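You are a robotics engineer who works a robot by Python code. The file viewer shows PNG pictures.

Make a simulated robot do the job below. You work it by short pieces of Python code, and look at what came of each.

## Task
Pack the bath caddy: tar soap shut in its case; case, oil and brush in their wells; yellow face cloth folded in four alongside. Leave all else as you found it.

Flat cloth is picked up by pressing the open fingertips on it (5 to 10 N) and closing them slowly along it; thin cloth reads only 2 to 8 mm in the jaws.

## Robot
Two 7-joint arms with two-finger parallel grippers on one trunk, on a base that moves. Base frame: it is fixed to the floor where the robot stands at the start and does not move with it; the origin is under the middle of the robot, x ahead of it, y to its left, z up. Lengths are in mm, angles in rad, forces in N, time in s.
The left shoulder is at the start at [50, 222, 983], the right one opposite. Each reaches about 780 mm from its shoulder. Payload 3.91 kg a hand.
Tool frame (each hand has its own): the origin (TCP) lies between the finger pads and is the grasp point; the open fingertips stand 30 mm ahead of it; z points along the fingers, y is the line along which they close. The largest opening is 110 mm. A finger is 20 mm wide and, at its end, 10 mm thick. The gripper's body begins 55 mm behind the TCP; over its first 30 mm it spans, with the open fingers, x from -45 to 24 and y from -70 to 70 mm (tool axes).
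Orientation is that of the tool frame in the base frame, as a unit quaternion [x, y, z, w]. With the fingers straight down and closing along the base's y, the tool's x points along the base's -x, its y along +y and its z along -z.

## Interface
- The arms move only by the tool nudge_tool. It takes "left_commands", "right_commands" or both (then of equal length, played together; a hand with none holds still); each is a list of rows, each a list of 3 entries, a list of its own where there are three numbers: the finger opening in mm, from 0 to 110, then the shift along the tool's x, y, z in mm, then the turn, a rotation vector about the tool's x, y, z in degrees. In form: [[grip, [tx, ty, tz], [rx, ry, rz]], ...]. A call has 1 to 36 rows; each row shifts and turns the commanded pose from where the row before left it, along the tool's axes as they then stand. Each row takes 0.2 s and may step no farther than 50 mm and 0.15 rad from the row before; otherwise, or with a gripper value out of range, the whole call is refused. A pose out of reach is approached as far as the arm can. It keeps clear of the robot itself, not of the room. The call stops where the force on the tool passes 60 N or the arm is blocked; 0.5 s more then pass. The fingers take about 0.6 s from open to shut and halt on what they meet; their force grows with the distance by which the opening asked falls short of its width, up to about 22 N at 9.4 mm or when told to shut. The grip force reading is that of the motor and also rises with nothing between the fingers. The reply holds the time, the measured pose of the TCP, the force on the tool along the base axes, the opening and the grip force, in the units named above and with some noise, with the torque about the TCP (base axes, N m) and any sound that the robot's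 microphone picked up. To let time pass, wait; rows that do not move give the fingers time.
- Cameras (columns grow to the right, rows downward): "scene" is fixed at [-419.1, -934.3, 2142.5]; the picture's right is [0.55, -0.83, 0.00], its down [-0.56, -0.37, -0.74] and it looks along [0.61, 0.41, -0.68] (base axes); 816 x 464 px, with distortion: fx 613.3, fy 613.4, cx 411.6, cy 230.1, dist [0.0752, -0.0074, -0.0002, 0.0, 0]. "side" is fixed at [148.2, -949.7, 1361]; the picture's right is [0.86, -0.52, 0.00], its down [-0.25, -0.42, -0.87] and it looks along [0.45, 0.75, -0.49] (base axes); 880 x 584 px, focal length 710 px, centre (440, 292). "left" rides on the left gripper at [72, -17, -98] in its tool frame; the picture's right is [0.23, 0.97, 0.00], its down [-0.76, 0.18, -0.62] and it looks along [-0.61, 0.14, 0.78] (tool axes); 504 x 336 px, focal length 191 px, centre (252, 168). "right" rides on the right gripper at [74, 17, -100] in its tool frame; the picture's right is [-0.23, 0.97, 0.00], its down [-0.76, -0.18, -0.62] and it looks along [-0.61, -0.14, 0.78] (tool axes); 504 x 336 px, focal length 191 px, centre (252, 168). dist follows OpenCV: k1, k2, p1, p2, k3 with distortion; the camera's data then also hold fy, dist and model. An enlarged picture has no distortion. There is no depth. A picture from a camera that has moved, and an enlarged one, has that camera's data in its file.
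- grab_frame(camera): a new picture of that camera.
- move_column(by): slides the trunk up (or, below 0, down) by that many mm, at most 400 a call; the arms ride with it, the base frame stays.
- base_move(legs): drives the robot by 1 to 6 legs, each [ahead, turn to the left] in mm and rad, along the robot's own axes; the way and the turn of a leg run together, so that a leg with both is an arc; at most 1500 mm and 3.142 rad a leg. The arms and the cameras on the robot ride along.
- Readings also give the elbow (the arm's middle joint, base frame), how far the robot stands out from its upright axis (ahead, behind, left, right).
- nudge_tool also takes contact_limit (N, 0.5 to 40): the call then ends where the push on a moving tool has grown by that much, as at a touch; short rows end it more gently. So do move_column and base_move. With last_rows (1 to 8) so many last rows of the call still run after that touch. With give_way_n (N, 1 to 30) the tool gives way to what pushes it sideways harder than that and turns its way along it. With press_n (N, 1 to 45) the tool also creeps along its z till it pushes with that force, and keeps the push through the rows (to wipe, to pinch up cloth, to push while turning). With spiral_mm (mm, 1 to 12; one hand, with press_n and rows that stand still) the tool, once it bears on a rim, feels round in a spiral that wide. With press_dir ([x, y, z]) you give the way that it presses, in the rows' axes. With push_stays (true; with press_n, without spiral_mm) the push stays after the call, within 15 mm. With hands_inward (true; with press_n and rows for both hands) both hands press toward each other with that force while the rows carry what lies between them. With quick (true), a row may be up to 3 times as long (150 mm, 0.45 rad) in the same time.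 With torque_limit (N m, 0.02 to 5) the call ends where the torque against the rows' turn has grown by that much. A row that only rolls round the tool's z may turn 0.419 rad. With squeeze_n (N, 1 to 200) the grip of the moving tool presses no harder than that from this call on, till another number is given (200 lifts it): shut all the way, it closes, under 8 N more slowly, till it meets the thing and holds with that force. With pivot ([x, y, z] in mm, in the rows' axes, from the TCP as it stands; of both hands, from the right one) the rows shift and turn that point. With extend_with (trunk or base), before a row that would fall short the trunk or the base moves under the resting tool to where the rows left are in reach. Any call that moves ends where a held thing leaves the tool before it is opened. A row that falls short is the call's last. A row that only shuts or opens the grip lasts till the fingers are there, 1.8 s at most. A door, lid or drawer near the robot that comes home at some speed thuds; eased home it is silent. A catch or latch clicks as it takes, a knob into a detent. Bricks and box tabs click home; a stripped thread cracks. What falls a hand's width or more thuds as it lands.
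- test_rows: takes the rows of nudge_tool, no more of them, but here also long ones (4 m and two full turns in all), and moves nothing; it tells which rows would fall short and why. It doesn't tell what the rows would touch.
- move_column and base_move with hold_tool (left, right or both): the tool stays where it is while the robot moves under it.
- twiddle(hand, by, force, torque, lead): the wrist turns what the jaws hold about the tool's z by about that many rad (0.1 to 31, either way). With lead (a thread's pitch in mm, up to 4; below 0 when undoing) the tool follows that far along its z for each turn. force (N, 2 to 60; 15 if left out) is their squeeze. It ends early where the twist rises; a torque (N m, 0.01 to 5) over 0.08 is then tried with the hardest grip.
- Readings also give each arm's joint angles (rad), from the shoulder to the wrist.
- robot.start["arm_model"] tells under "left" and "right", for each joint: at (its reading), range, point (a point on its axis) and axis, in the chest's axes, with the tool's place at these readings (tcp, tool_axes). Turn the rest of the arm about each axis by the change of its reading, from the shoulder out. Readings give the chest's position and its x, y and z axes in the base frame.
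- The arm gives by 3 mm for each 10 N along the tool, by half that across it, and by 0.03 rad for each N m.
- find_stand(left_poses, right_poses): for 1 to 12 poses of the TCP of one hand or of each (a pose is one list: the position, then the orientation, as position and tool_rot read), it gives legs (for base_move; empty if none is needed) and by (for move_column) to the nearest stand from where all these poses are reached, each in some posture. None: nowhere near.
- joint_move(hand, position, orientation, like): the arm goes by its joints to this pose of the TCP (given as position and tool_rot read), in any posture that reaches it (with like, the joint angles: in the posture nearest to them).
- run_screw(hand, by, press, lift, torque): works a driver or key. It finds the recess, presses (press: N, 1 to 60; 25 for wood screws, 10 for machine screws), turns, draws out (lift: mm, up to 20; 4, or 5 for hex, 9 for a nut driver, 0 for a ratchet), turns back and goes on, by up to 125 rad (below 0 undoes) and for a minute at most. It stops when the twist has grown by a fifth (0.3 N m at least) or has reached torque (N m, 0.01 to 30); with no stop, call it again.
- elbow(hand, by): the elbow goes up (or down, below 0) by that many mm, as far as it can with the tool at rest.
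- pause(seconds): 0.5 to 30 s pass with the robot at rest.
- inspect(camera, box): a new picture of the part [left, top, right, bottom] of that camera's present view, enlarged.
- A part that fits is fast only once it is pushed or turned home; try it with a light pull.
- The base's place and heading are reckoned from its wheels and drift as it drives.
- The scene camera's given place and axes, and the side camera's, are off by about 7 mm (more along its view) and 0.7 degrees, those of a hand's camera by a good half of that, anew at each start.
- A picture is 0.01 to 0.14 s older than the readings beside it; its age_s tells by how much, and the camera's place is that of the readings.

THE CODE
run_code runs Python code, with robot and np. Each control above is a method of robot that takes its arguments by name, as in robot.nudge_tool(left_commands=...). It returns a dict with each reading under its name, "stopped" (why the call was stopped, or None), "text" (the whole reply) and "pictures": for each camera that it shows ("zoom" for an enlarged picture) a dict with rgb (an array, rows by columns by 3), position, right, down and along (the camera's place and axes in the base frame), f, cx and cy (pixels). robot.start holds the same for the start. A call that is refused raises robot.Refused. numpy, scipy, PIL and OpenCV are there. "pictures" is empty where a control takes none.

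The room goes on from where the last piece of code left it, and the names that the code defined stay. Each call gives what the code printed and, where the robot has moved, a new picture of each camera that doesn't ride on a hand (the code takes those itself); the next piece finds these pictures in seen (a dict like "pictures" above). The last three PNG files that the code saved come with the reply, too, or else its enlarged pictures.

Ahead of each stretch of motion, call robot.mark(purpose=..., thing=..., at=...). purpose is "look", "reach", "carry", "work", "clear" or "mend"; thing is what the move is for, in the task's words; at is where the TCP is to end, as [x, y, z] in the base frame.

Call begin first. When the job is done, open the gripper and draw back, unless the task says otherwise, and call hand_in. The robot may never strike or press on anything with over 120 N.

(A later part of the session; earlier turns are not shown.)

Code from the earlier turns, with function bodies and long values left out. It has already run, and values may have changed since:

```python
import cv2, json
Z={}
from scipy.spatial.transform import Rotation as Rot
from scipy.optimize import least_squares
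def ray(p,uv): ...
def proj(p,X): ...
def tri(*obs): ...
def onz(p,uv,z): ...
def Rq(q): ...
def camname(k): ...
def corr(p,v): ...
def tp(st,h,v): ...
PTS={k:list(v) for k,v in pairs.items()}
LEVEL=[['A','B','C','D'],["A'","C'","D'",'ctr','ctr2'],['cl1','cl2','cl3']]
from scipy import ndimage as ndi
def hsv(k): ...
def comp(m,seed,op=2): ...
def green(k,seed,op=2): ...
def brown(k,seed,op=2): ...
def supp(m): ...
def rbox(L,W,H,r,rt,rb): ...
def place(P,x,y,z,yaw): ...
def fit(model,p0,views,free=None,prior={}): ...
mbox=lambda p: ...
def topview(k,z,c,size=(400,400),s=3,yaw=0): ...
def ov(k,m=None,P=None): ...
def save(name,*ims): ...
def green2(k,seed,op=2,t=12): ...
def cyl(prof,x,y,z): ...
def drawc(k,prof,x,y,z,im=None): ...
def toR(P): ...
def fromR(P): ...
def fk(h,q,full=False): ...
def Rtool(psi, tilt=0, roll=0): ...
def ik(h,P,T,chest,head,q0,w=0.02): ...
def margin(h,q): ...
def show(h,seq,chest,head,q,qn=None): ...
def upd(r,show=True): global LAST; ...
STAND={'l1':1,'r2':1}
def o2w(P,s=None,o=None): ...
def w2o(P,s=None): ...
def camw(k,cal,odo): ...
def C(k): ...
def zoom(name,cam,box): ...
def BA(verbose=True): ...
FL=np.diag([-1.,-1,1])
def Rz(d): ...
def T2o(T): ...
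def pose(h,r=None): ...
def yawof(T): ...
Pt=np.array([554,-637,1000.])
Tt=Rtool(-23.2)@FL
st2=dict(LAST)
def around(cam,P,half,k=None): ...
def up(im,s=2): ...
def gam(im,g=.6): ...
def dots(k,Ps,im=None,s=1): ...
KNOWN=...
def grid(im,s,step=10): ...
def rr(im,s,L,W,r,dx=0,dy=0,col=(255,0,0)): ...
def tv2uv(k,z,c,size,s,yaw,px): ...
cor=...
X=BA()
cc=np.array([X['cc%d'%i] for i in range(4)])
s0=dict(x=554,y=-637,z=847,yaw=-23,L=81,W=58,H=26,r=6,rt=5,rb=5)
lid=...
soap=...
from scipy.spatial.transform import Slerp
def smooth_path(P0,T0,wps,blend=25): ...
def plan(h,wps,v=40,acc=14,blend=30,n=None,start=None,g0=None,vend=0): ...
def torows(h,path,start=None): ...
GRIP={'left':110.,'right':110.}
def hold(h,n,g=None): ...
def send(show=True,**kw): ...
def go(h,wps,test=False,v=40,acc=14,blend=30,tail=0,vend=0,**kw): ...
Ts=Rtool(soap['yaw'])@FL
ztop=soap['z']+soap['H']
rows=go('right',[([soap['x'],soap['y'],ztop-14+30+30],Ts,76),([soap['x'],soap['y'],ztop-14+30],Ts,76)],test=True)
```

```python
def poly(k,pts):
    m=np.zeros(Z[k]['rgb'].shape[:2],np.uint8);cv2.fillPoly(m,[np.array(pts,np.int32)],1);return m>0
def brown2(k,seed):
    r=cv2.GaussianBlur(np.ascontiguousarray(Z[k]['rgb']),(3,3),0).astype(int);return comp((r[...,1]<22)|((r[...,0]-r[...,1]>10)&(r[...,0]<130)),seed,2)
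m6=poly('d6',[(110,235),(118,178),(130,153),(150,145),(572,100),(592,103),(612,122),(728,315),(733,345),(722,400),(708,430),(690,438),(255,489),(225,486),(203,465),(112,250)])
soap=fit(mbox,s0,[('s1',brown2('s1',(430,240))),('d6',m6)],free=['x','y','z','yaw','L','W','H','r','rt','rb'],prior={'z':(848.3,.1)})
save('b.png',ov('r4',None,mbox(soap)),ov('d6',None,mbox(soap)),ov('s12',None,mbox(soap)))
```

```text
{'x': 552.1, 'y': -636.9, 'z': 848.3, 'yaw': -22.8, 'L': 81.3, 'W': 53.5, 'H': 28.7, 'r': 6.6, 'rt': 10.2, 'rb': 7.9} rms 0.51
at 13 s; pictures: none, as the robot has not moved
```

View /workdir/runs/start0/b.png

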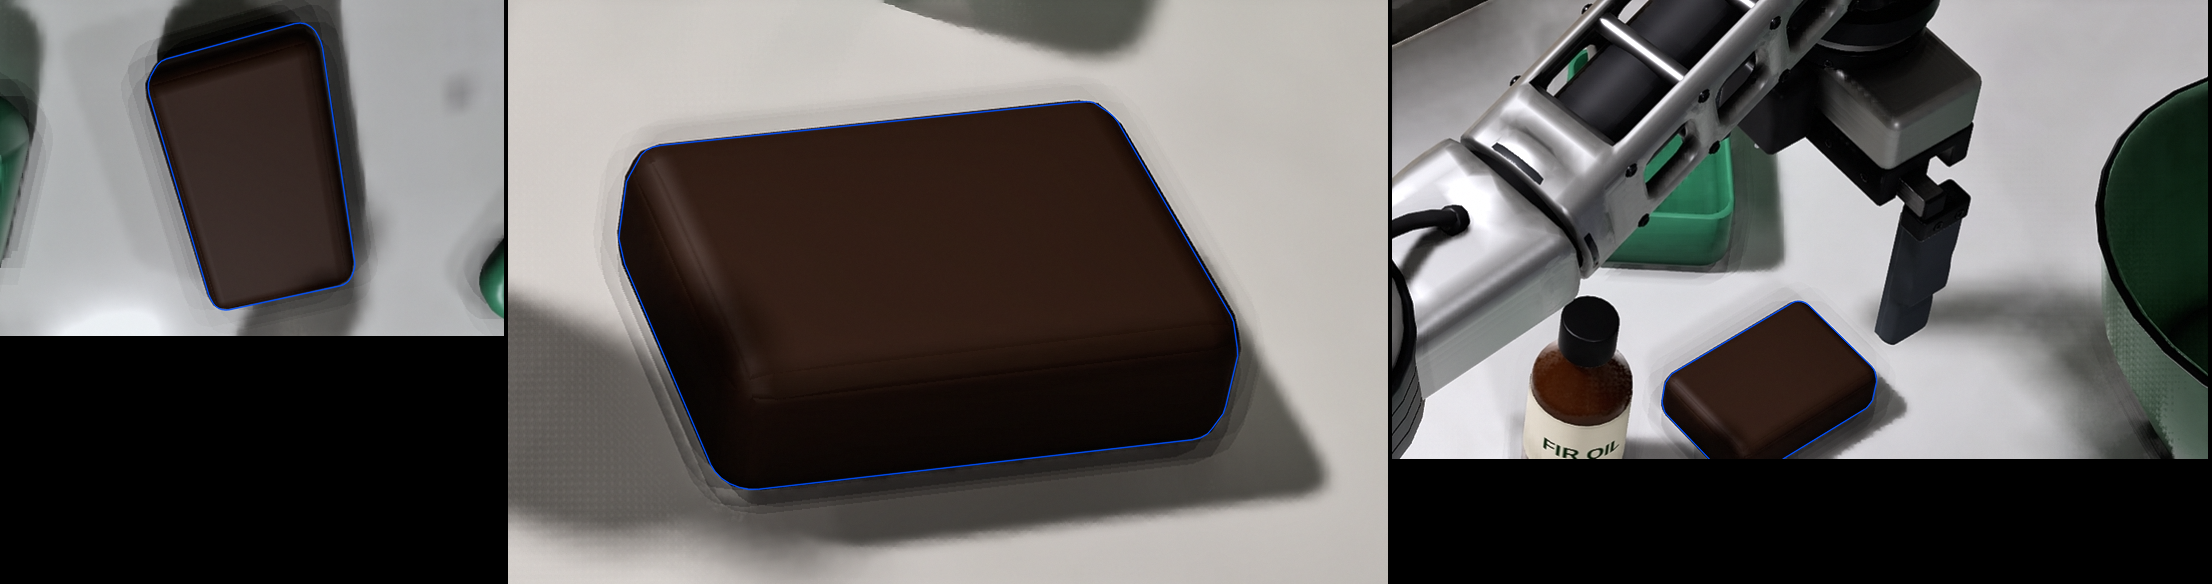

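```python
Ts=Rtool(soap['yaw'])@FL
rows=torows('right',plan('right',[([soap['x'],soap['y'],925],Ts,72),([soap['x'],soap['y'],890],Ts,72)],v=30,acc=12))
rows+=hold('right',1,72)+hold('right',1,0)
r=send(right_commands=rows)
Z['r9']=robot.grab_frame(camera='right')['pictures']['right'];STAND['r9']=1
around('side',[soap['x'],soap['y'],880],60,'d12')
save('b.png',up(gam(Z['r9']['rgb'],.7),1.7),gam(Z['d12']['rgb'],.7))
```

```text
right 8 rows; world [ 551.  -636.8  891.4] room [ 768.5 -344.2  891.4] yaw 156.9 zaxis [0.001, -0.004, -1.0] F [-0.2, 0.1, -0.3] tq [0.05, 0.05, 0.0] gap 53.4 22.3 q [1.21, 1.21, -1.17, 1.34, -1.71, 1.6, 0.16]
left_mean force: [0.1, -0.08, -0.01] | right_mean force: [-0.01, -0.04, 0.17] | right joints allow a turn about the tool's z of: [2.793, -3.142] | stops so far: 1 t 15.5
at 16 s; pictures: scene, side, b.png
```

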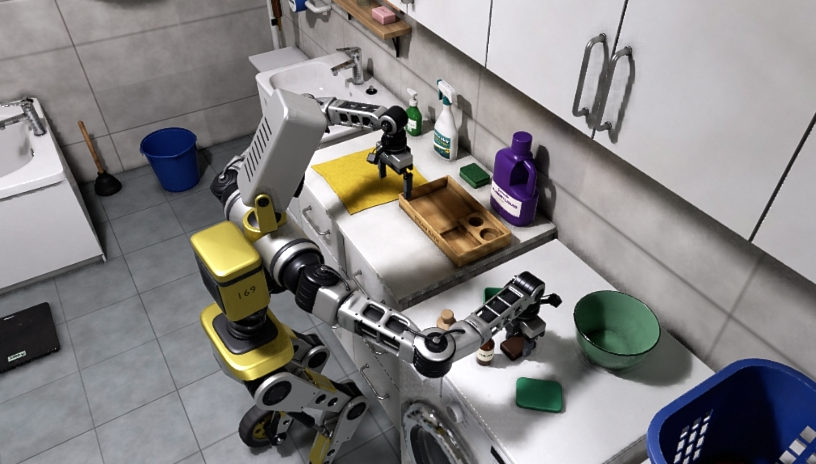

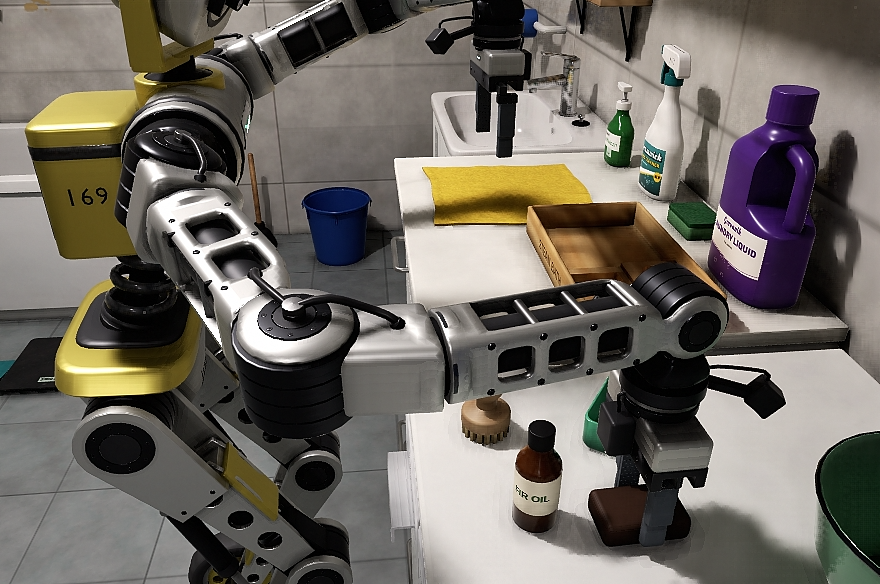

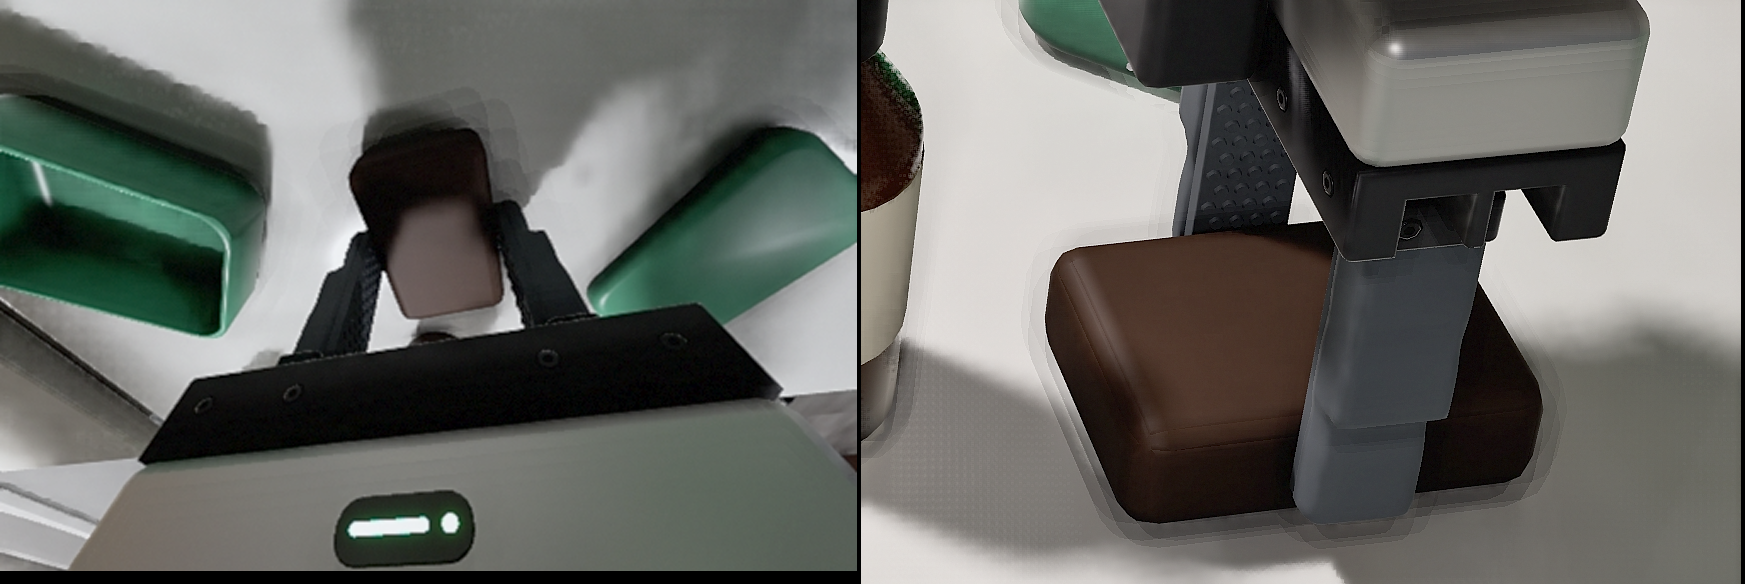

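```python
CASE=np.array([635.9,-533.9]);CY=29.6;Tc=Rtool(CY)@FL
P,T=pose('right');off=np.array([soap['x'],soap['y']])-P[:2];off=Rz(CY-soap['yaw'])[:2,:2]@off
tg=CASE-off
robot.mark(purpose='carry',thing='tar soap into its case',at=w2o([*tg,918.5]).tolist())
r=go('right',[([P[0],P[1],955],T),([*tg,958],Tc),([*tg,938],Tc)],v=36,acc=12,blend=22)
Z['r9']=robot.grab_frame(camera='right')['pictures']['right'];STAND['r9']=1
around('side',[*CASE,895],60,'d12');around('right',[*CASE,890],70,'r10')
save('b.png',up(gam(Z['r10']['rgb'],.7),1.7),gam(Z['d12']['rgb'],.7))
```

```text
right 13 rows; world [ 637.6 -535.3  937.6] room [ 804.1 -215.7  937.6] yaw -150.1 zaxis [0.005, 0.005, -1.0] F [-1.0, -0.4, -0.4] tq [-0.02, 0.01, -0.02] gap 53.4 22.1 q [1.36, 0.96, -1.21, 1.41, -1.72, 1.74, -0.45]
right joints allow a turn about the tool's z of: [3.491, -2.443] | stops so far: 1 t 18.5
at 19 s; pictures: scene, side, b.png
```

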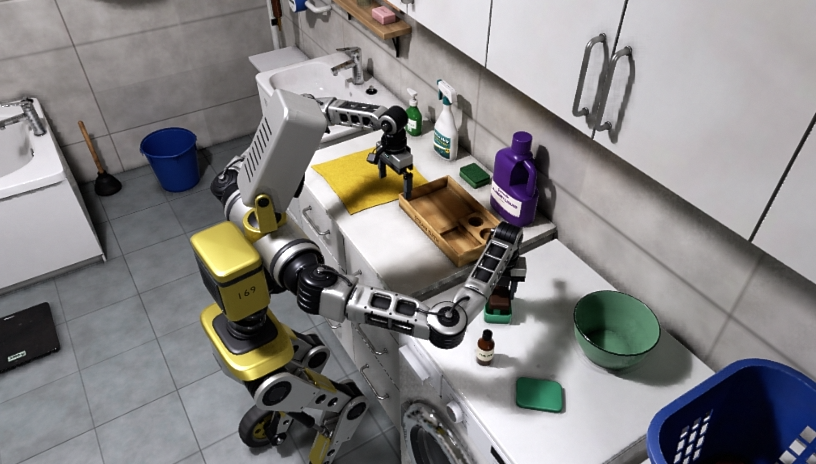

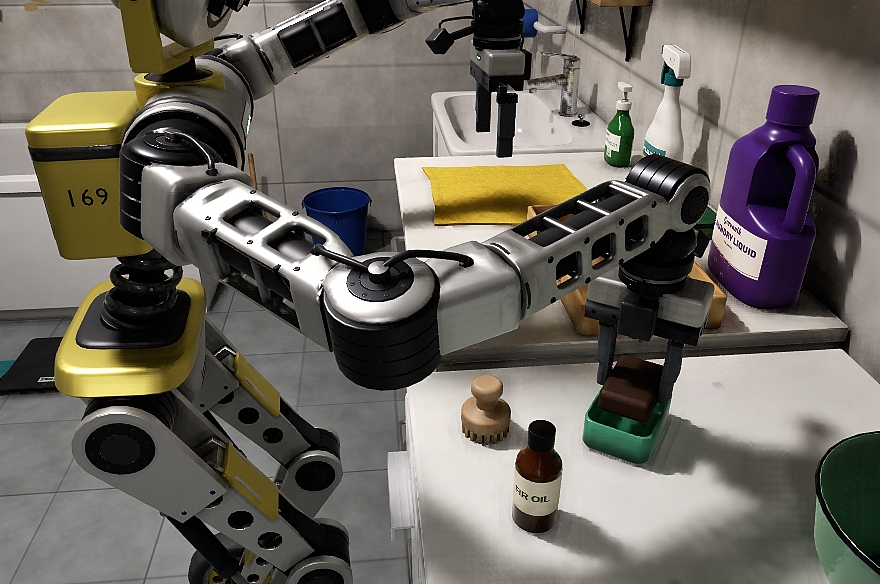

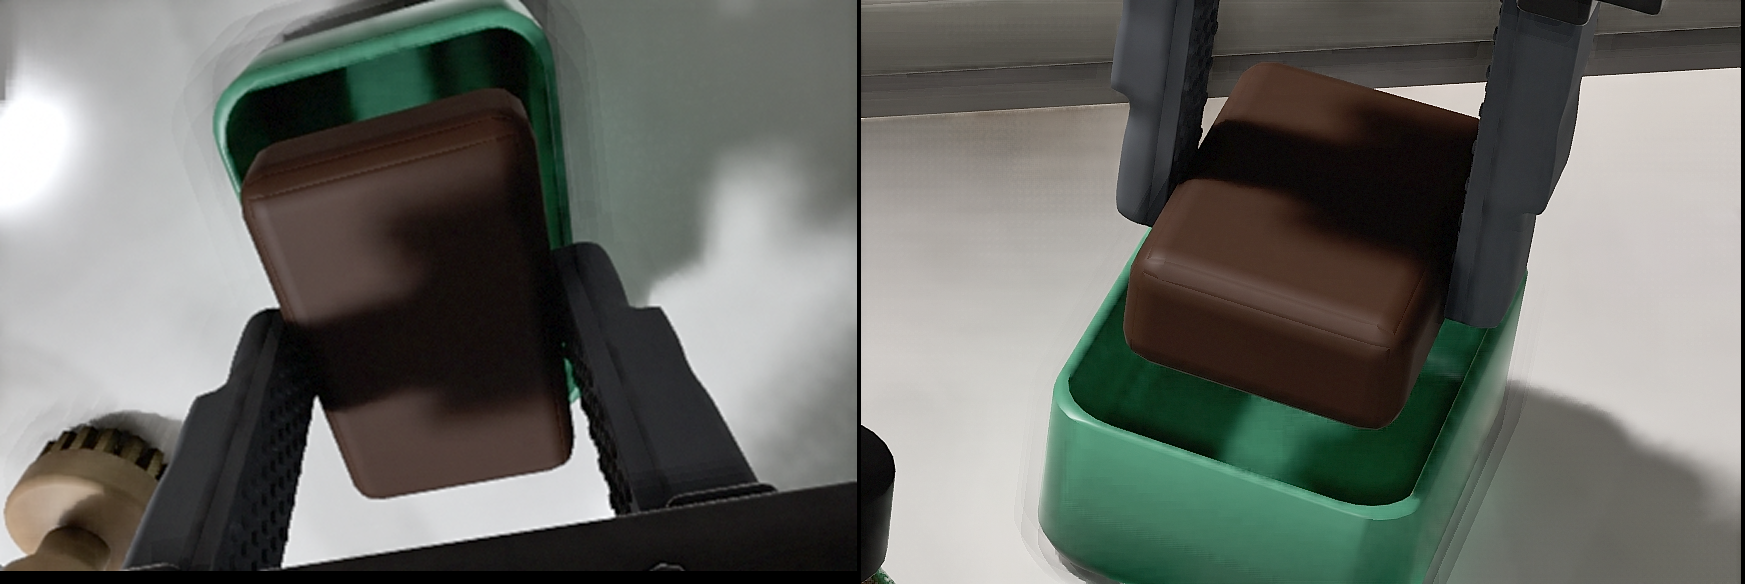

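```python
def H4(P,T): M=np.eye(4);M[:3,:3]=T;M[:3,3]=P;return M
M0=H4(*pose('right',st2));Tg1=H4([soap['x'],soap['y'],890],Ts);M1=H4(P,T);Tg2=H4([*tg,938],Tc)
C0=H4(o2w(Pt+[2.75,2.15,0]),Tt)
C1=C0@np.linalg.inv(M0)@Tg1;C2=C1@np.linalg.inv(M1)@Tg2;M2=H4(*pose('right'))
for a,b in((C0,M0),(C1,M1),(C2,M2)): print(b[:3,3]-a[:3,3],np.round(Rot.from_matrix(b[:3,:3]@a[:3,:3].T).as_rotvec(),4).tolist())
for i in range(4):
    g=robot.grab_frame(camera='right');print(g.get('right_position'),g.get('right_tool_rot'),g['pictures']['right']['position'],g['pictures']['right']['along'].tolist())
```

```text
[-0.5  0.4 -0.9] [0.0004, 0.002, 0.0014]
[-1.9  0.5  0.5] [-0.0039, 0.0008, -0.0033]
[ 1.  -0.2 -0.4] [0.0015, -0.004, 0.0011]
None None [ 711.3 -510.6 1040.9] [-0.5939, -0.1759, -0.7851]
None None [ 711.3 -510.6 1040.9] [-0.5939, -0.1759, -0.7851]
None None [ 711.3 -510.6 1040.9] [-0.5939, -0.1759, -0.7851]
None None [ 711.3 -510.6 1040.9] [-0.5939, -0.1759, -0.7851]
at 19 s; pictures: none, as the robot has not moved
```

```python
CMD={'right':C2,'left':H4(*pose('left'))}
def cmd(h): return CMD[h][:3,3].copy(),CMD[h][:3,:3].copy()
def mix(h): return pose(h)[0],cmd(h)[1]
_send=send
def send(show=True,**kw):
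    r=_send(show,**kw)
    for h in GRIP:
        if h+'_commands' in kw:
            M=CMD[h]
            for g,t,w in kw[h+'_commands']: M=M@H4(t,Rot.from_rotvec(np.radians(w)).as_matrix())
            Pm,Tm=pose(h);e=np.linalg.norm(M[:3,3]-Pm);ea=Rot.from_matrix(M[:3,:3].T@Tm).magnitude()
            if r['stopped'] or 'press_n' in kw or 'give_way_n' in kw or e>5 or ea>.02:
                M=H4(Pm,Tm if (ea>.012) else M[:3,:3])
            elif show: print('   meas-cmd',Pm-M[:3,3],round(ea,4))
            CMD[h]=M
    return r
def mk(h,wps,start=None,**k):
    s=start or cmd(h);return torows(h,plan(h,wps,start=s,**k),start=s)
def go(h,wps,test=False,v=40,acc=14,blend=30,tail=0,vend=0,start=None,**kw):
    rows=mk(h,wps,start,v=v,acc=acc,blend=blend,vend=vend);rows+=hold(h,tail,rows[-1][0])
    if test: print(len(rows),robot.test_rows(**{h+'_commands':rows})['text']);return rows
    return send(**{h+'_commands':rows},**kw)
rows=mk('right',[([*tg,918.5],Tc)],start=mix('right'),v=10,acc=6)
r=send(right_commands=rows,contact_limit=4)
```

```text
right 4 rows; world [ 635.6 -533.9  918.3] room [ 801.7 -215.3  918.3] yaw -150.3 zaxis [0.005, 0.003, -1.0] F [0.3, 0.5, -0.9] tq [0.04, 0.0, 0.01] gap 53.4 22.6 q [1.33, 0.97, -1.22, 1.43, -1.73, 1.7, -0.45]
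right joints allow a turn about the tool's z of: [3.491, -2.443] | stops so far: 1 t 19.8
   meas-cmd [ 1.5  0.6 -0.6] 0.0068
at 20 s; pictures: scene, side
```

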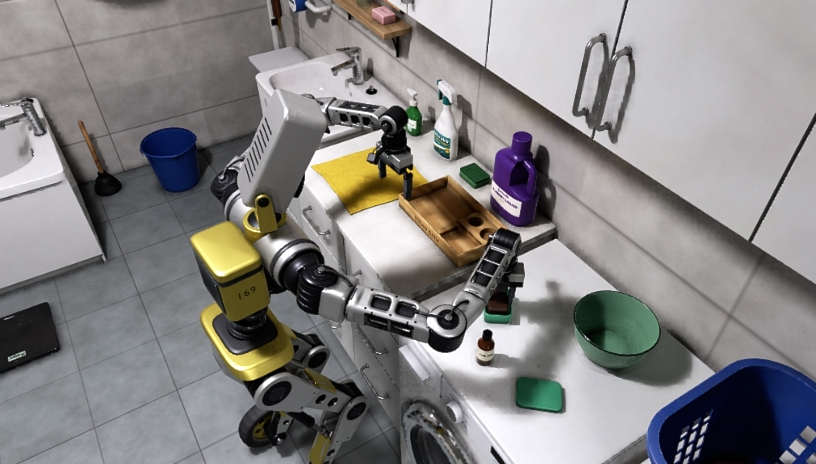

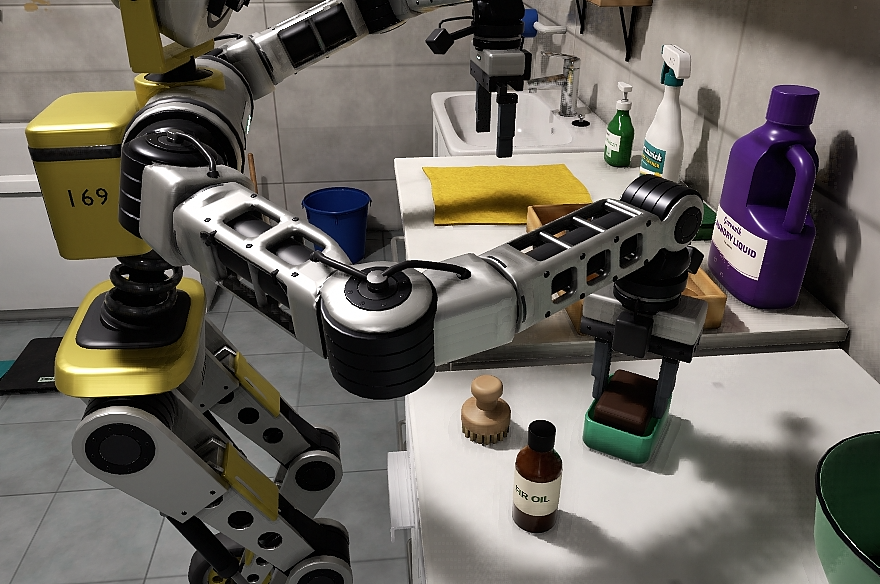

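```python
bp=np.array([toR(onz(C('s1'),uv,941))[:2] for uv in((591,165),(700,87),(745,273),(620,105),(630,228))])
A_=np.c_[2*bp,np.ones(len(bp))];s_=np.linalg.lstsq(A_,(bp**2).sum(1),rcond=None)[0];print('bowl',s_[:2],np.sqrt(s_[2]+s_[:2]@s_[:2]))
robot.mark(purpose='clear',thing='tar soap',at=w2o([*tg,965]).tolist())
r=send(right_commands=hold('right',2,62))
LID=np.array([lid['x'],lid['y']]);Tl=Rtool(lid['yaw'])@FL
robot.mark(purpose='reach',thing='lid of the soap case',at=w2o([*LID,880]).tolist())
P,T=cmd('right')
r=go('right',[([P[0],P[1],965],T,66),(fromR([786,-345,985]),Rtool(-18)@FL,85),([*LID,960],Tl,98),([*LID,925],Tl,98)],v=38,acc=13,blend=35)
around('side',[*CASE,880],60,'d12');around('right',[*LID,858],75,'r11');around('scene',[*CASE,880],50,'s13')
save('b.png',up(ov('r11',None,mbox(lid)),1.7),gam(Z['d12']['rgb'],.7))
```

```text
bowl [ 979.1 -455.8] 103.13353031038399
right 2 rows; world [ 633.8 -533.3  918.2] room [ 799.8 -215.5  918.2] yaw -150.3 zaxis [-0.003, -0.003, -1.0] F [-0.1, -0.2, -0.1] tq [-0.04, 0.01, -0.01] gap 62.5 0.0 q [1.33, 0.97, -1.22, 1.43, -1.73, 1.7, -0.44]
left_mean force: [0.08, 0.06, -0.17] | right_mean force: [0.11, 0.0, -0.74] | right joints allow a turn about the tool's z of: [3.491, -2.443] | stops so far: 1 t 20.8
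   meas-cmd [-0.3  1.2 -0.7] 0.0052
right 18 rows; world [ 454.1 -740.2  925.3] room [ 724.4 -478.9  925.3] yaw 114.2 zaxis [0.0, 0.0, -1.0] F [0.0, 0.5, 0.3] tq [-0.01, -0.01, 0.03] gap 97.9 0.0 q [1.25, 1.35, -1.13, 1.06, -1.7, 1.65, 0.5]
right joints allow a turn about the tool's z of: [2.443, -3.491] | stops so far: 1 t 24.9
   meas-cmd [-0.9 -0.8  0.3] 0.0019
at 25 s; pictures: scene, side, b.png
```

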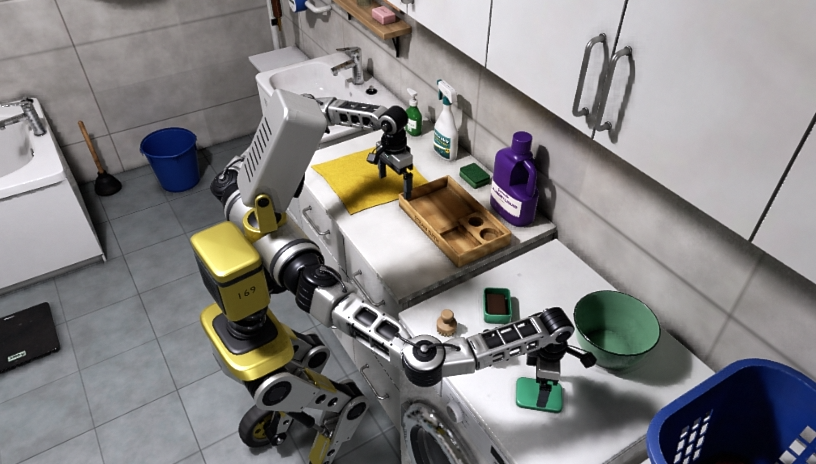

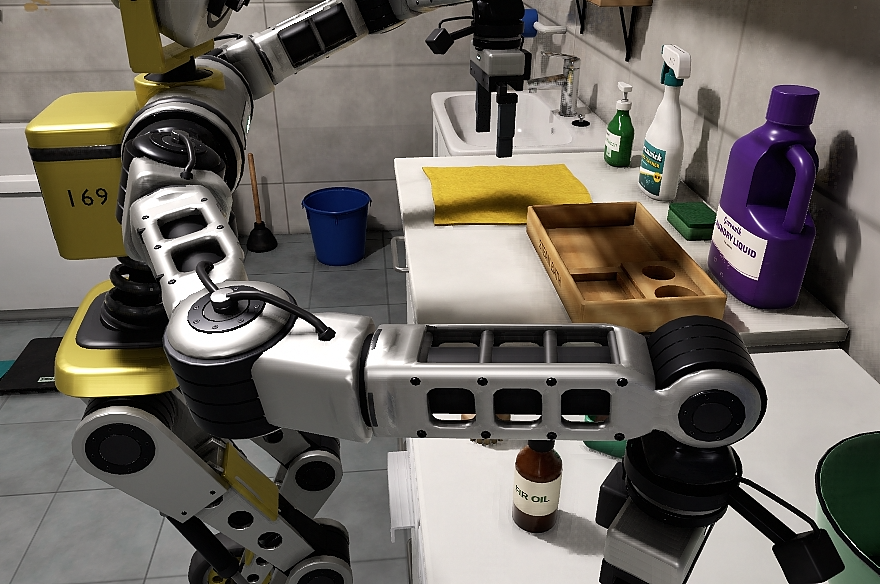

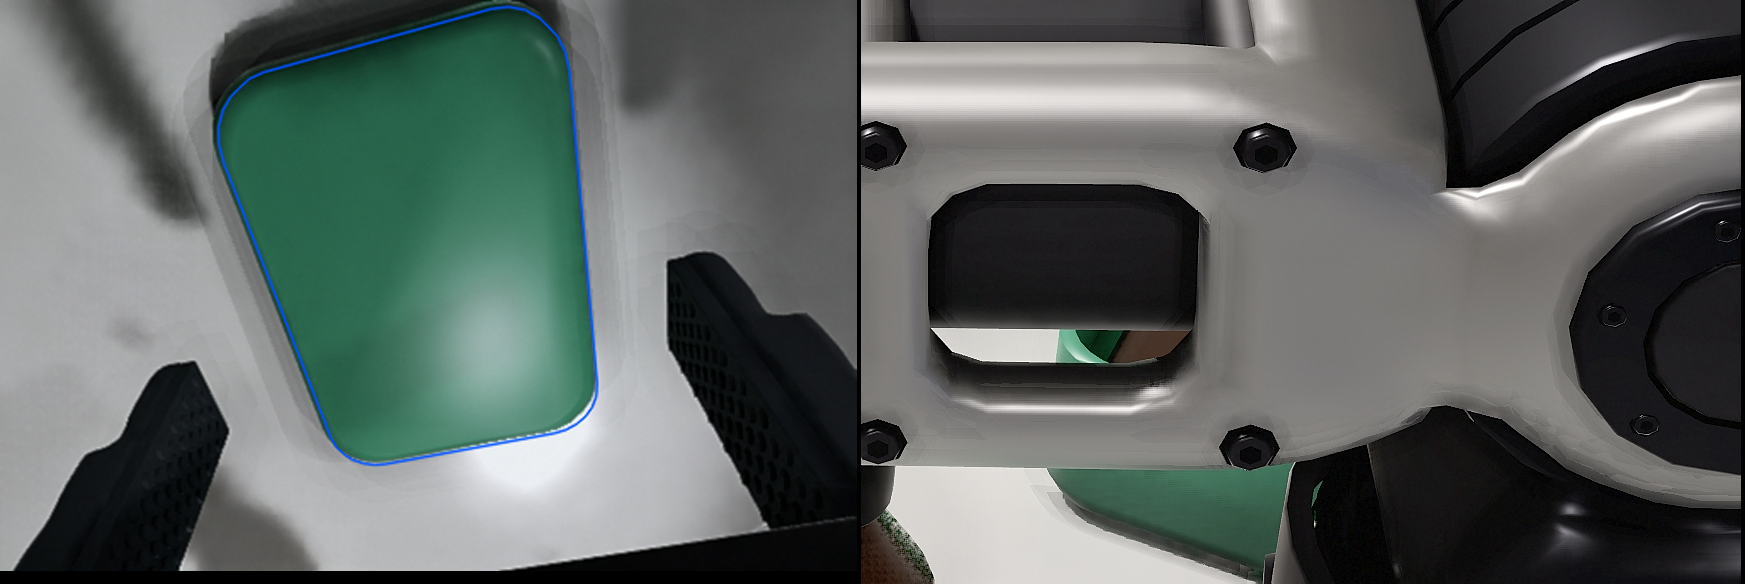

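```python
LID2=LID+Tl[:2,0]*1.2
rows=mk('right',[([*LID2,880.3],Tl,92)],v=20,acc=8)+hold('right',1,92)+hold('right',1,0)
r=send(right_commands=rows)
around('right',[*LID,858],80,'r12')
save('b.png',up(gam(ov('r12',None,mbox(lid)),.8),1.7),up(rr(gam(topview('s13',886.3,CASE,(100,130),4,CY),.8),4,98.1,71,12.5),1))
```

```text
right 7 rows; world [ 455.1 -742.1  879.5] room [ 726.1 -480.2  879.5] yaw 114.3 zaxis [-0.002, 0.001, -1.0] F [0.1, 0.2, -0.5] tq [-0.01, -0.02, 0.03] gap 79.3 21.8 q [1.15, 1.34, -1.15, 1.04, -1.66, 1.53, 0.49]
left_mean force: [-0.12, 0.27, 0.15] | right_mean force: [-0.15, 0.05, -0.1] | right joints allow a turn about the tool's z of: [2.443, -3.491] | stops so far: 1 t 27.1
   meas-cmd [-0.3 -1.7 -0.8] 0.002
at 27 s; pictures: scene, side, b.png
```

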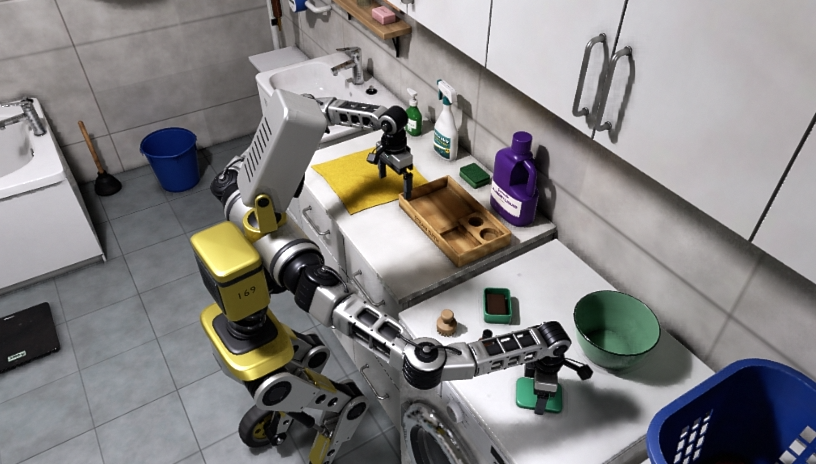

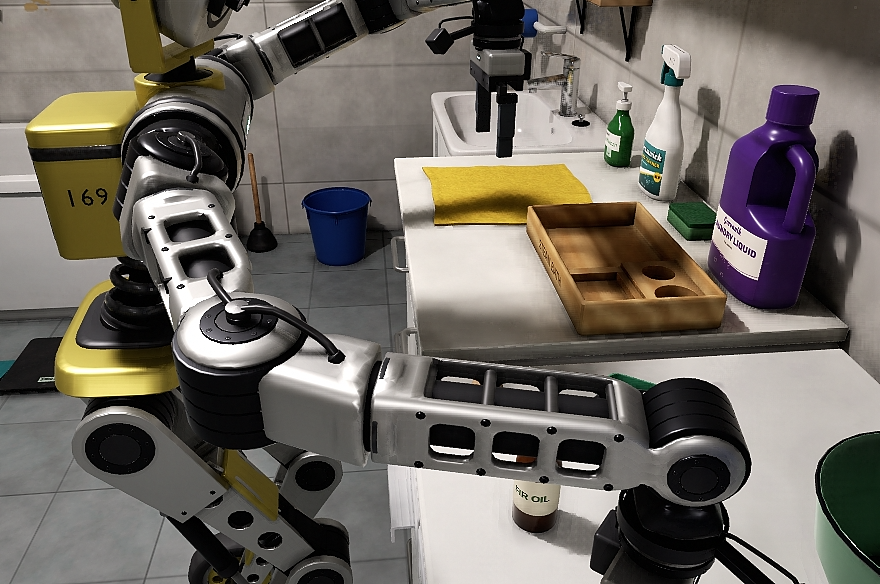

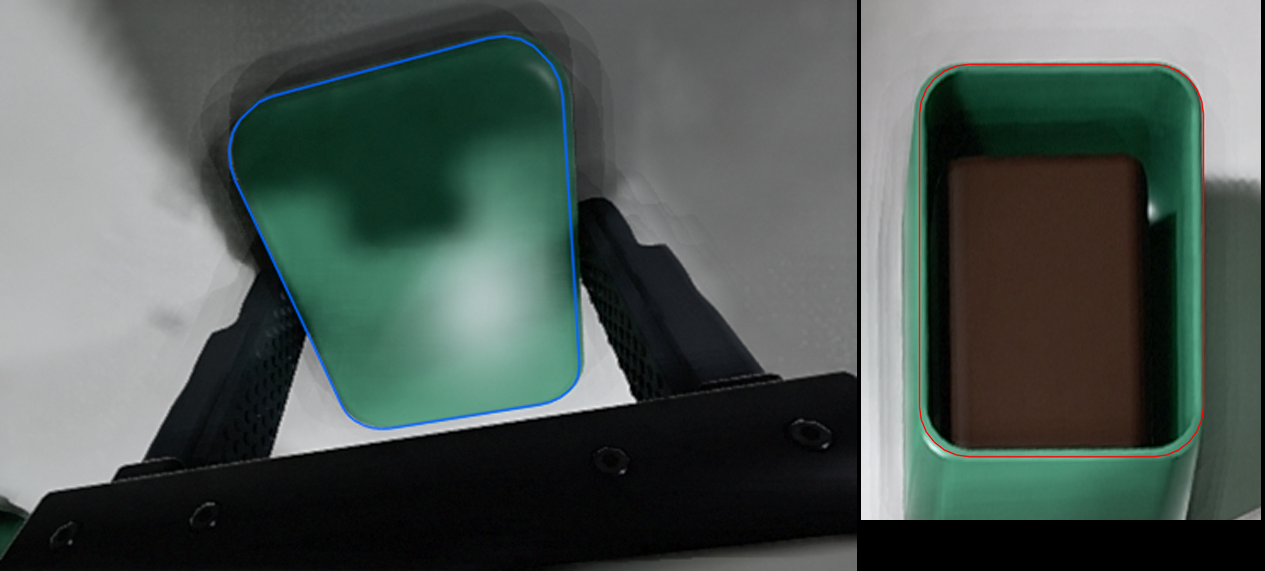

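```python
P,T=cmd('right');lo=np.array([-2.2,0,31.2])
tg=CASE-(Tc@lo)[:2]
robot.mark(purpose='carry',thing='lid onto the soap case',at=w2o([*tg,908]).tolist())
r=go('right',[([P[0],P[1],935],T),(fromR([786,-360,965]),Rtool(-18)@FL),([*tg,955],Tc),([*tg,926],Tc)],v=38,acc=12,blend=30)
around('side',[*CASE,885],55,'d13');around('right',[*CASE,895],80,'r13');around('scene',[*CASE,880],50,'s14')
def lidmodel(h='right'):
    P,T=pose(h);return rbox(107.5,79.3,12.5,13.8,4.1,1)*[1,1,-1]@T.T+P+T@lo
casem=place(rbox(98.1,71,38,12.5,1,8),*CASE,848.3,CY)
def ov2(k,*Ps,g=.75):
    im=gam(Z[k]['rgb'],g).copy()
    for P,col in zip(Ps,((255,60,60),(60,120,255),(255,255,0))):
        h=cv2.convexHull(proj(C(k),P).astype(np.float32));cv2.polylines(im,[np.round(h*8).astype(np.int32)],True,col,1,cv2.LINE_AA,3)
    return im
save('b.png',ov2('d13',lidmodel(),casem),ov2('s14',lidmodel(),casem));save('c.png',up(ov2('r13',lidmodel(),casem),2))
```

```text
right 18 rows; world [ 638.4 -531.5  925.7] room [ 803.2 -211.9  925.7] yaw -150.6 zaxis [-0.006, 0.007, -1.0] F [-0.8, -0.5, -0.2] tq [-0.02, -0.02, -0.03] gap 79.3 22.1 q [1.34, 0.95, -1.2, 1.41, -1.73, 1.73, -0.44]
right joints allow a turn about the tool's z of: [3.491, -2.443] | stops so far: 1 t 31.0
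   meas-cmd [ 0.6  1.3 -0.3] 0.0097
at 31 s; pictures: scene, side, b.png, c.png
```

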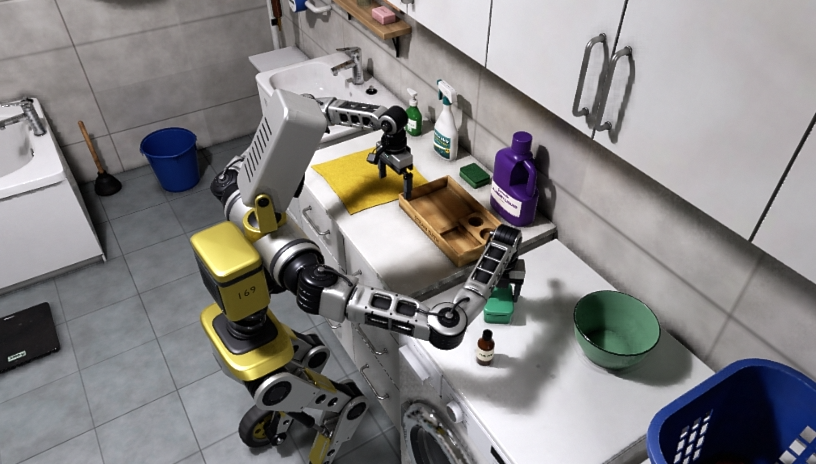

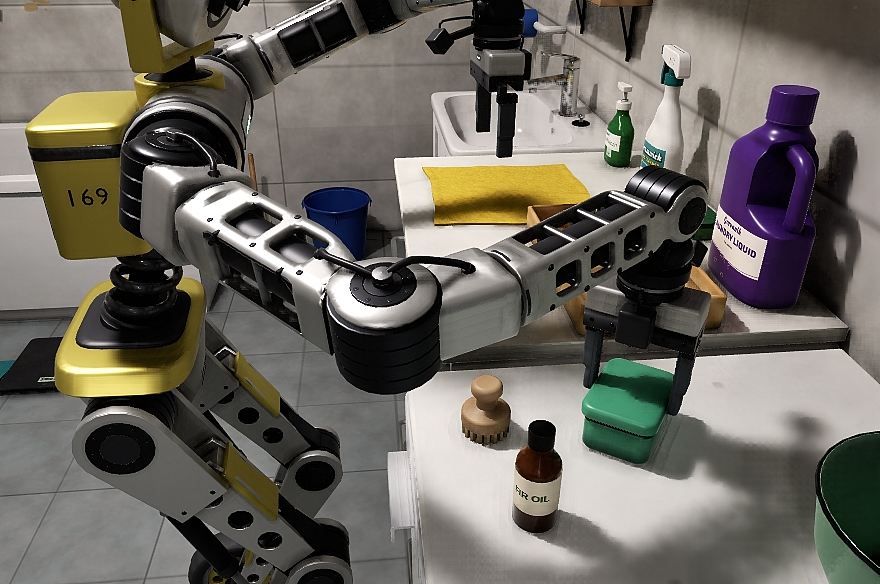

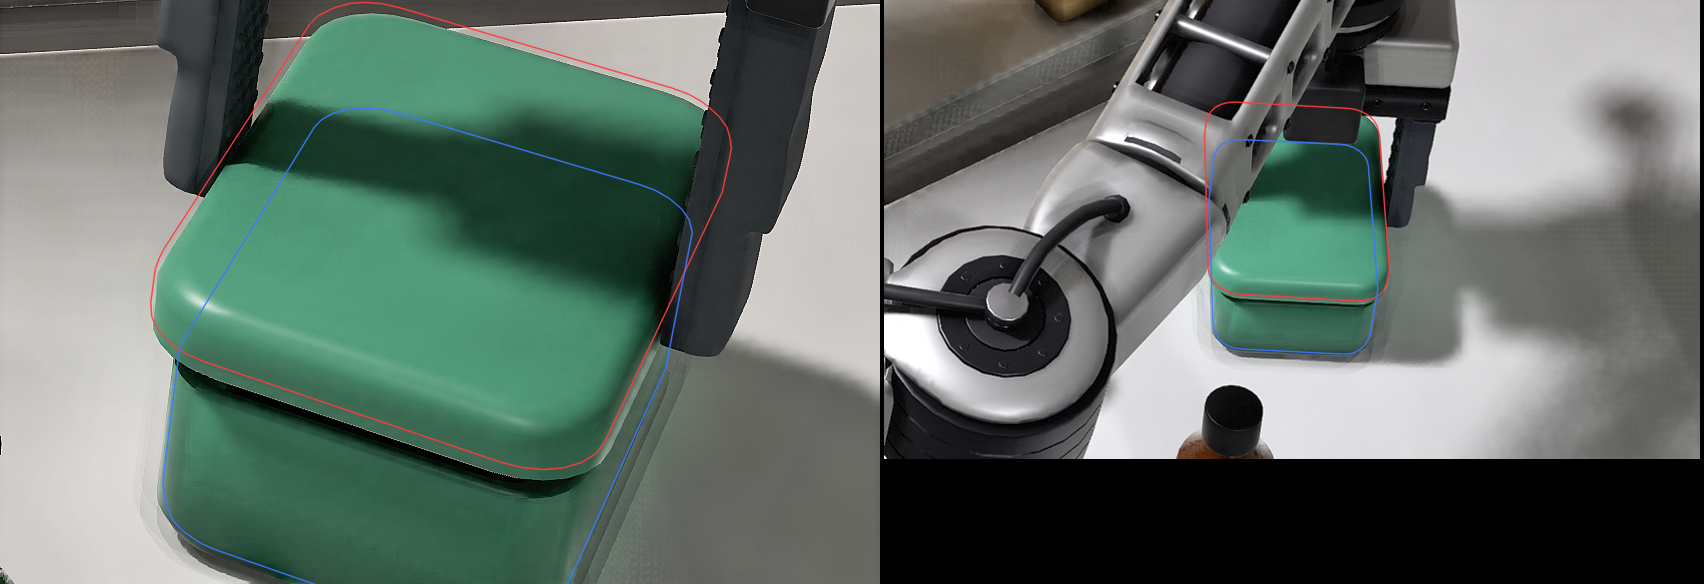

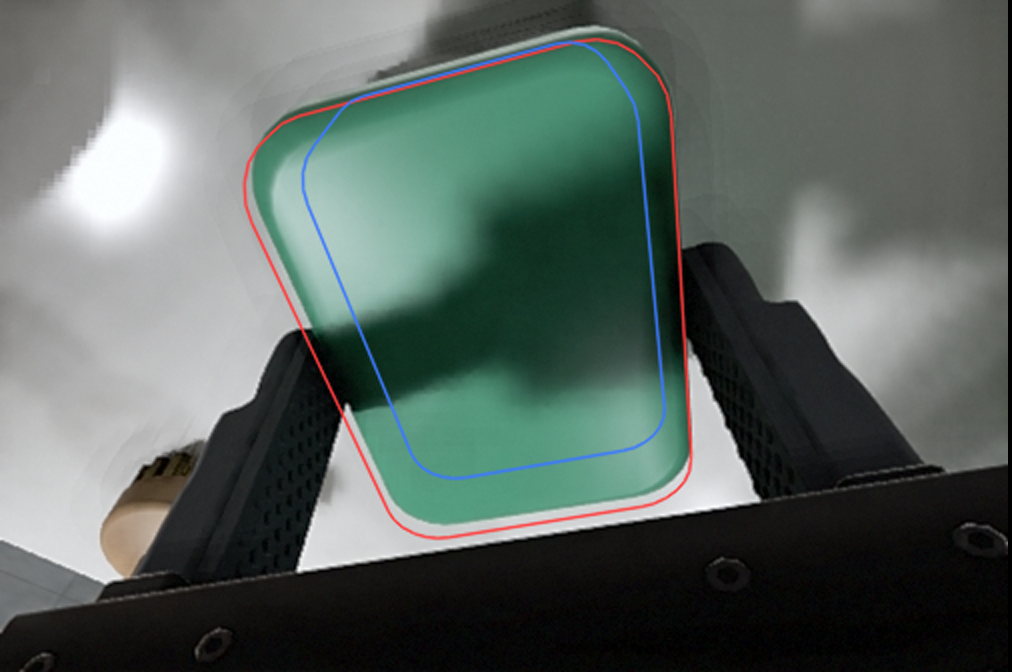

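```python
def edgefit(model,p0,obs,free,prior={}):
    """obs: list of (key,[uv...]) points on the convex outline"""
    cams={k:C(k) for k,_ in obs}
    def res(x):
        p=dict(p0);p.update(zip(free,x));P=model(p);r=[]
        for k,pts in obs:
            c=cams[k];d=np.linalg.norm(P.mean(0)-c['position'])/c['f'];uv=proj(c,P)
            from scipy.spatial import ConvexHull
            E=ConvexHull(uv).equations;r+=list((np.array(pts,float)@E[:,:2].T+E[:,2]).max(1)*d)
        for n,(v,sg) in prior.items(): r.append((p[n]-v)/sg*.3)
        return np.array(r)
    s=least_squares(res,[p0[n] for n in free],loss='soft_l1',f_scale=.4,diff_step=None);p=dict(p0);p.update(zip(free,s.x))
    print({a:round(float(b),2) for a,b in p.items()},'res',np.round(s.fun,1).tolist());return p
def mlid(p):
    R=Rot.from_euler('zxy',[0,p['rx'],p['ry']],degrees=True).as_matrix()
    return place(rbox(p['L'],p['W'],p['H'],13.8,4.1,.7)@R.T,p['x'],p['y'],p['z'],p['yaw'])
obs=[('d13',[(380,14),(470,35),(680,96),(290,62),(215,178),(165,255),(154,300),(175,352),(250,380),(400,428),(520,467),(560,478),(604,466),(630,408),(653,358)]),
('r13',[(u/2,v/2) for u,v in[(320,103),(450,66),(570,30),(610,27),(665,80),(677,150),(681,230),(688,420),(683,465),(640,490),(540,507),(445,523),(400,503),(365,425),(295,290),(256,195),(262,140)]]),
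('s14',[(1240-884,299),(1350-884,304),(1386-884,270),(1383-884,190),(1379-884,130),(1210-884,270)])]
lp=edgefit(mlid,dict(x=636,y=-534,z=892,yaw=29.6,rx=0,ry=0,L=107.5,W=79.3,H=12.5),obs,['x','y','z','yaw','rx','ry','L','W','H'],prior={'L':(107.5,.7),'W':(79.3,.5),'H':(12.5,1),'rx':(0,1)})
save('b.png',ov2('d13',mlid(lp),casem),ov2('s14',mlid(lp),casem));save('c.png',up(ov2('r13',mlid(lp),casem),2))
P,T=pose('right');print((np.array([lp['x'],lp['y'],lp['z']])-P)@T)
```

```text
{'x': 637.89, 'y': -532.65, 'z': 893.02, 'yaw': 29.32, 'rx': 0.44, 'ry': -0.97, 'L': 107.46, 'W': 79.34, 'H': 10.63} res [-0.4, 0.1, 0.4, 1.1, 1.4, 1.6, 0.7, 0.1, -0.8, -1.3, -1.4, 0.1, 0.9, 0.1, 0.0, -0.5, -0.1, 0.8, 0.7, -0.6, 0.4, 0.4, -0.2, -0.2, -0.2, 0.0, 0.3, -0.7, -1.4, -0.1, -0.8, -0.5, 1.6, 1.0, -1.6, -0.4, 0.1, -0.3, -0.0, 0.0, -0.6, 0.1]
[-0.9  1.  32.7]
at 31 s; pictures: b.png, c.png
```

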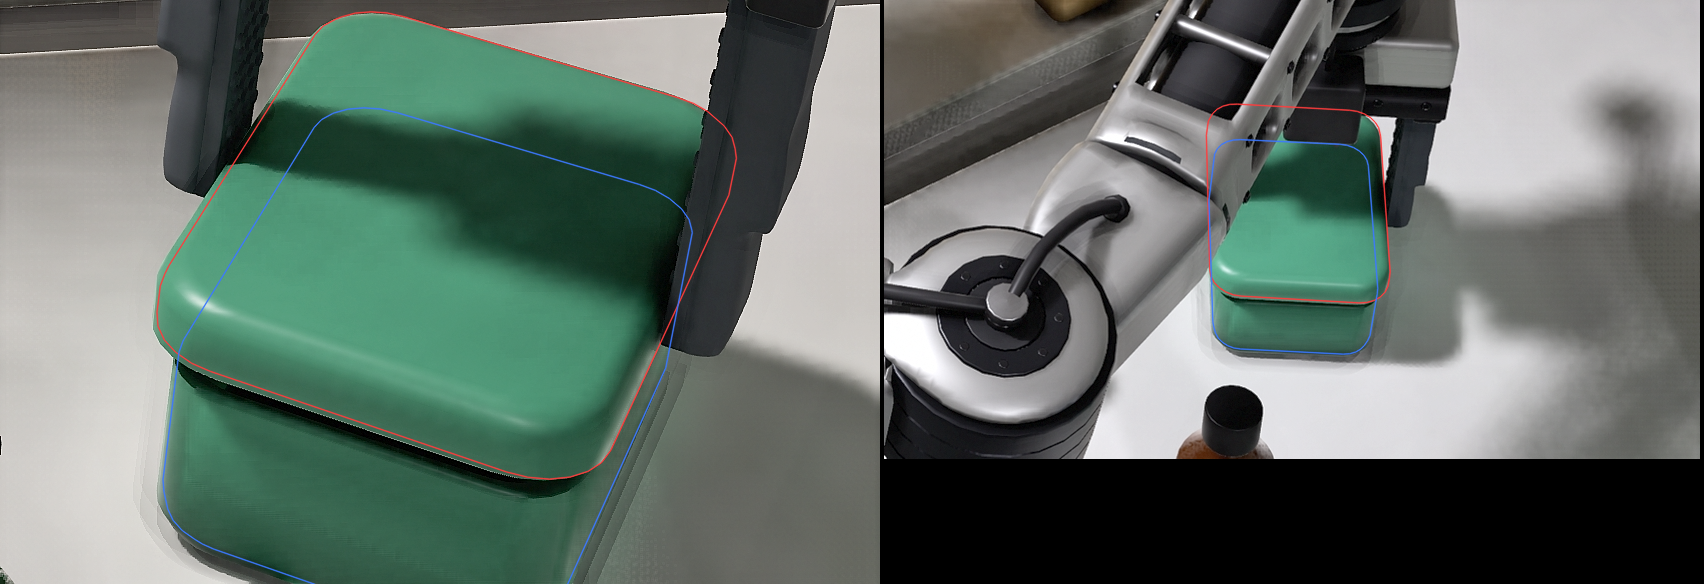

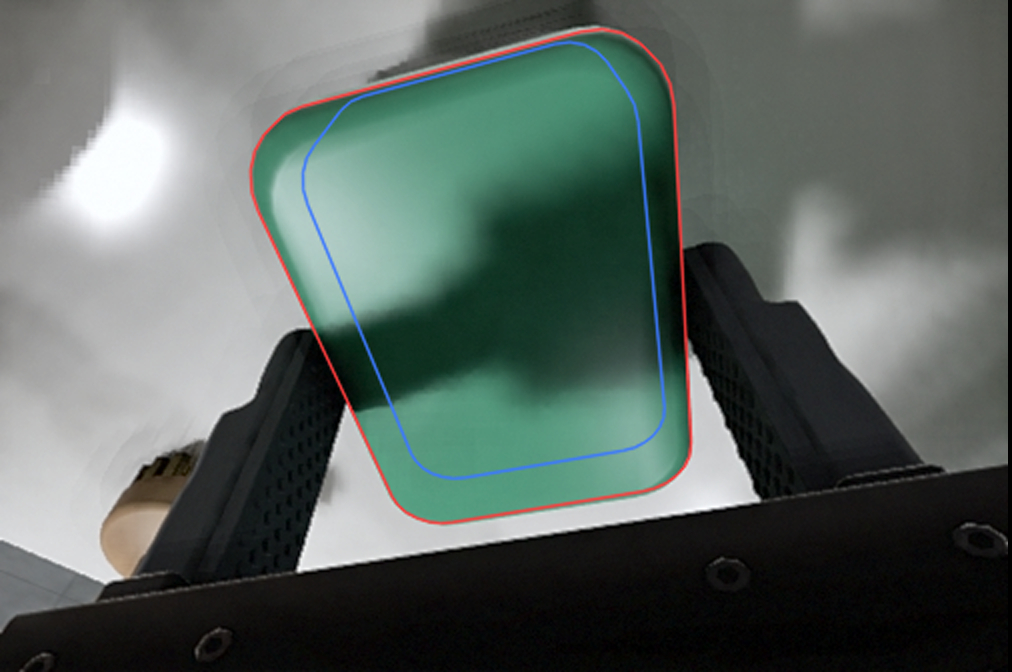

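```python
def canon(k,box=(170,40,330,200),s=5):
    p=Z[k];j,i=np.meshgrid(np.arange(box[0],box[2],1/s),np.arange(box[1],box[3],1/s))
    u=((j-252)/190.9*p['f']+p['cx']).astype(np.float32);v=((i-168)/190.9*p['f']+p['cy']).astype(np.float32)
    return cv2.remap(np.ascontiguousarray(p['rgb']),u,v,cv2.INTER_CUBIC)
def gness(im): im=im.astype(float);return (im[...,1]-im[...,0])/(im.sum(-1)+15)
a,b=canon('r12',(160,50,350,210)),canon('r13',(160,50,350,210))
im=np.stack([np.clip(gness(a)*1500,0,255),np.clip(gness(b)*1500,0,255),np.clip(gness(b)*1500,0,255)],-1).astype(np.uint8)
save('c.png',im)
def snap(k,pts,P,w=10,feat=gness):
    """move rough outline points along the outline's normal to the strongest feature step"""
    from scipy.spatial import ConvexHull
    F=ndi.gaussian_filter(feat(Z[k]['rgb']),.8);E=ConvexHull(proj(C(k),P)).equations;out=[]
    for q in pts:
        q=np.array(q,float);n=E[(E[:,:2]@q+E[:,2]).argmax(),:2];t=np.arange(-w,w+.01,.25);tg_=np.array([-n[1],n[0]])
        v=np.mean([ndi.map_coordinates(F,((q+o*tg_)[None]+t[:,None]*n)[:,::-1].T,order=1,mode='nearest') for o in(-3,-1.5,0,1.5,3)],0)
        g=np.abs(np.gradient(v));out.append(q+t[g.argmax()]*n)
    return out
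lum=lambda im: im.astype(float).mean(-1)
obs2=[('d13',snap('d13',[(370,14),(470,35),(560,60),(680,96),(295,55),(210,185),(175,240),(154,300)],mlid(lp),8)+snap('d13',[(250,380),(330,405),(400,428),(480,455),(555,478)],mlid(lp),8,lum)),
('s14',snap('s14',[(502,270),(501,245),(495,130),(326,270)],mlid(lp),4)+snap('s14',[(370,299),(410,301),(460,303)],mlid(lp),3,lum))]
lp2=edgefit(mlid,dict(x=636,y=-534,z=892,yaw=29.4,rx=0,ry=0,L=107.5,W=79.3,H=12.5),obs2,['x','y','z','yaw','ry','L','W','H'],prior={'L':(107.5,.5),'W':(79.3,.5),'H':(12.5,1),'ry':(0,.5),'yaw':(29.4,.3)})
save('b.png',ov2('d13',mlid(lp2),casem),ov2('s14',mlid(lp2),casem))
print((np.array([lp2['x'],lp2['y'],lp2['z']])-P)@T, Rz(-CY)@np.r_[lp2['x']-CASE[0],lp2['y']-CASE[1],0])
```

```text
{'x': 635.47, 'y': -533.38, 'z': 893.7, 'yaw': 29.43, 'rx': 0.0, 'ry': 0.16, 'L': 107.55, 'W': 78.58, 'H': 12.51} res [-0.1, 0.0, 0.1, -0.0, -0.3, 0.3, -0.0, -0.4, 0.3, -0.4, -1.3, -1.4, 0.7, -0.2, -0.1, -0.1, 0.1, 0.2, 0.3, 0.2, 0.0, -0.4, 0.0, 0.1, 0.0]
[-3.4  0.5 32. ] [-0.1  0.7  0. ]
at 31 s; pictures: c.png, b.png
```

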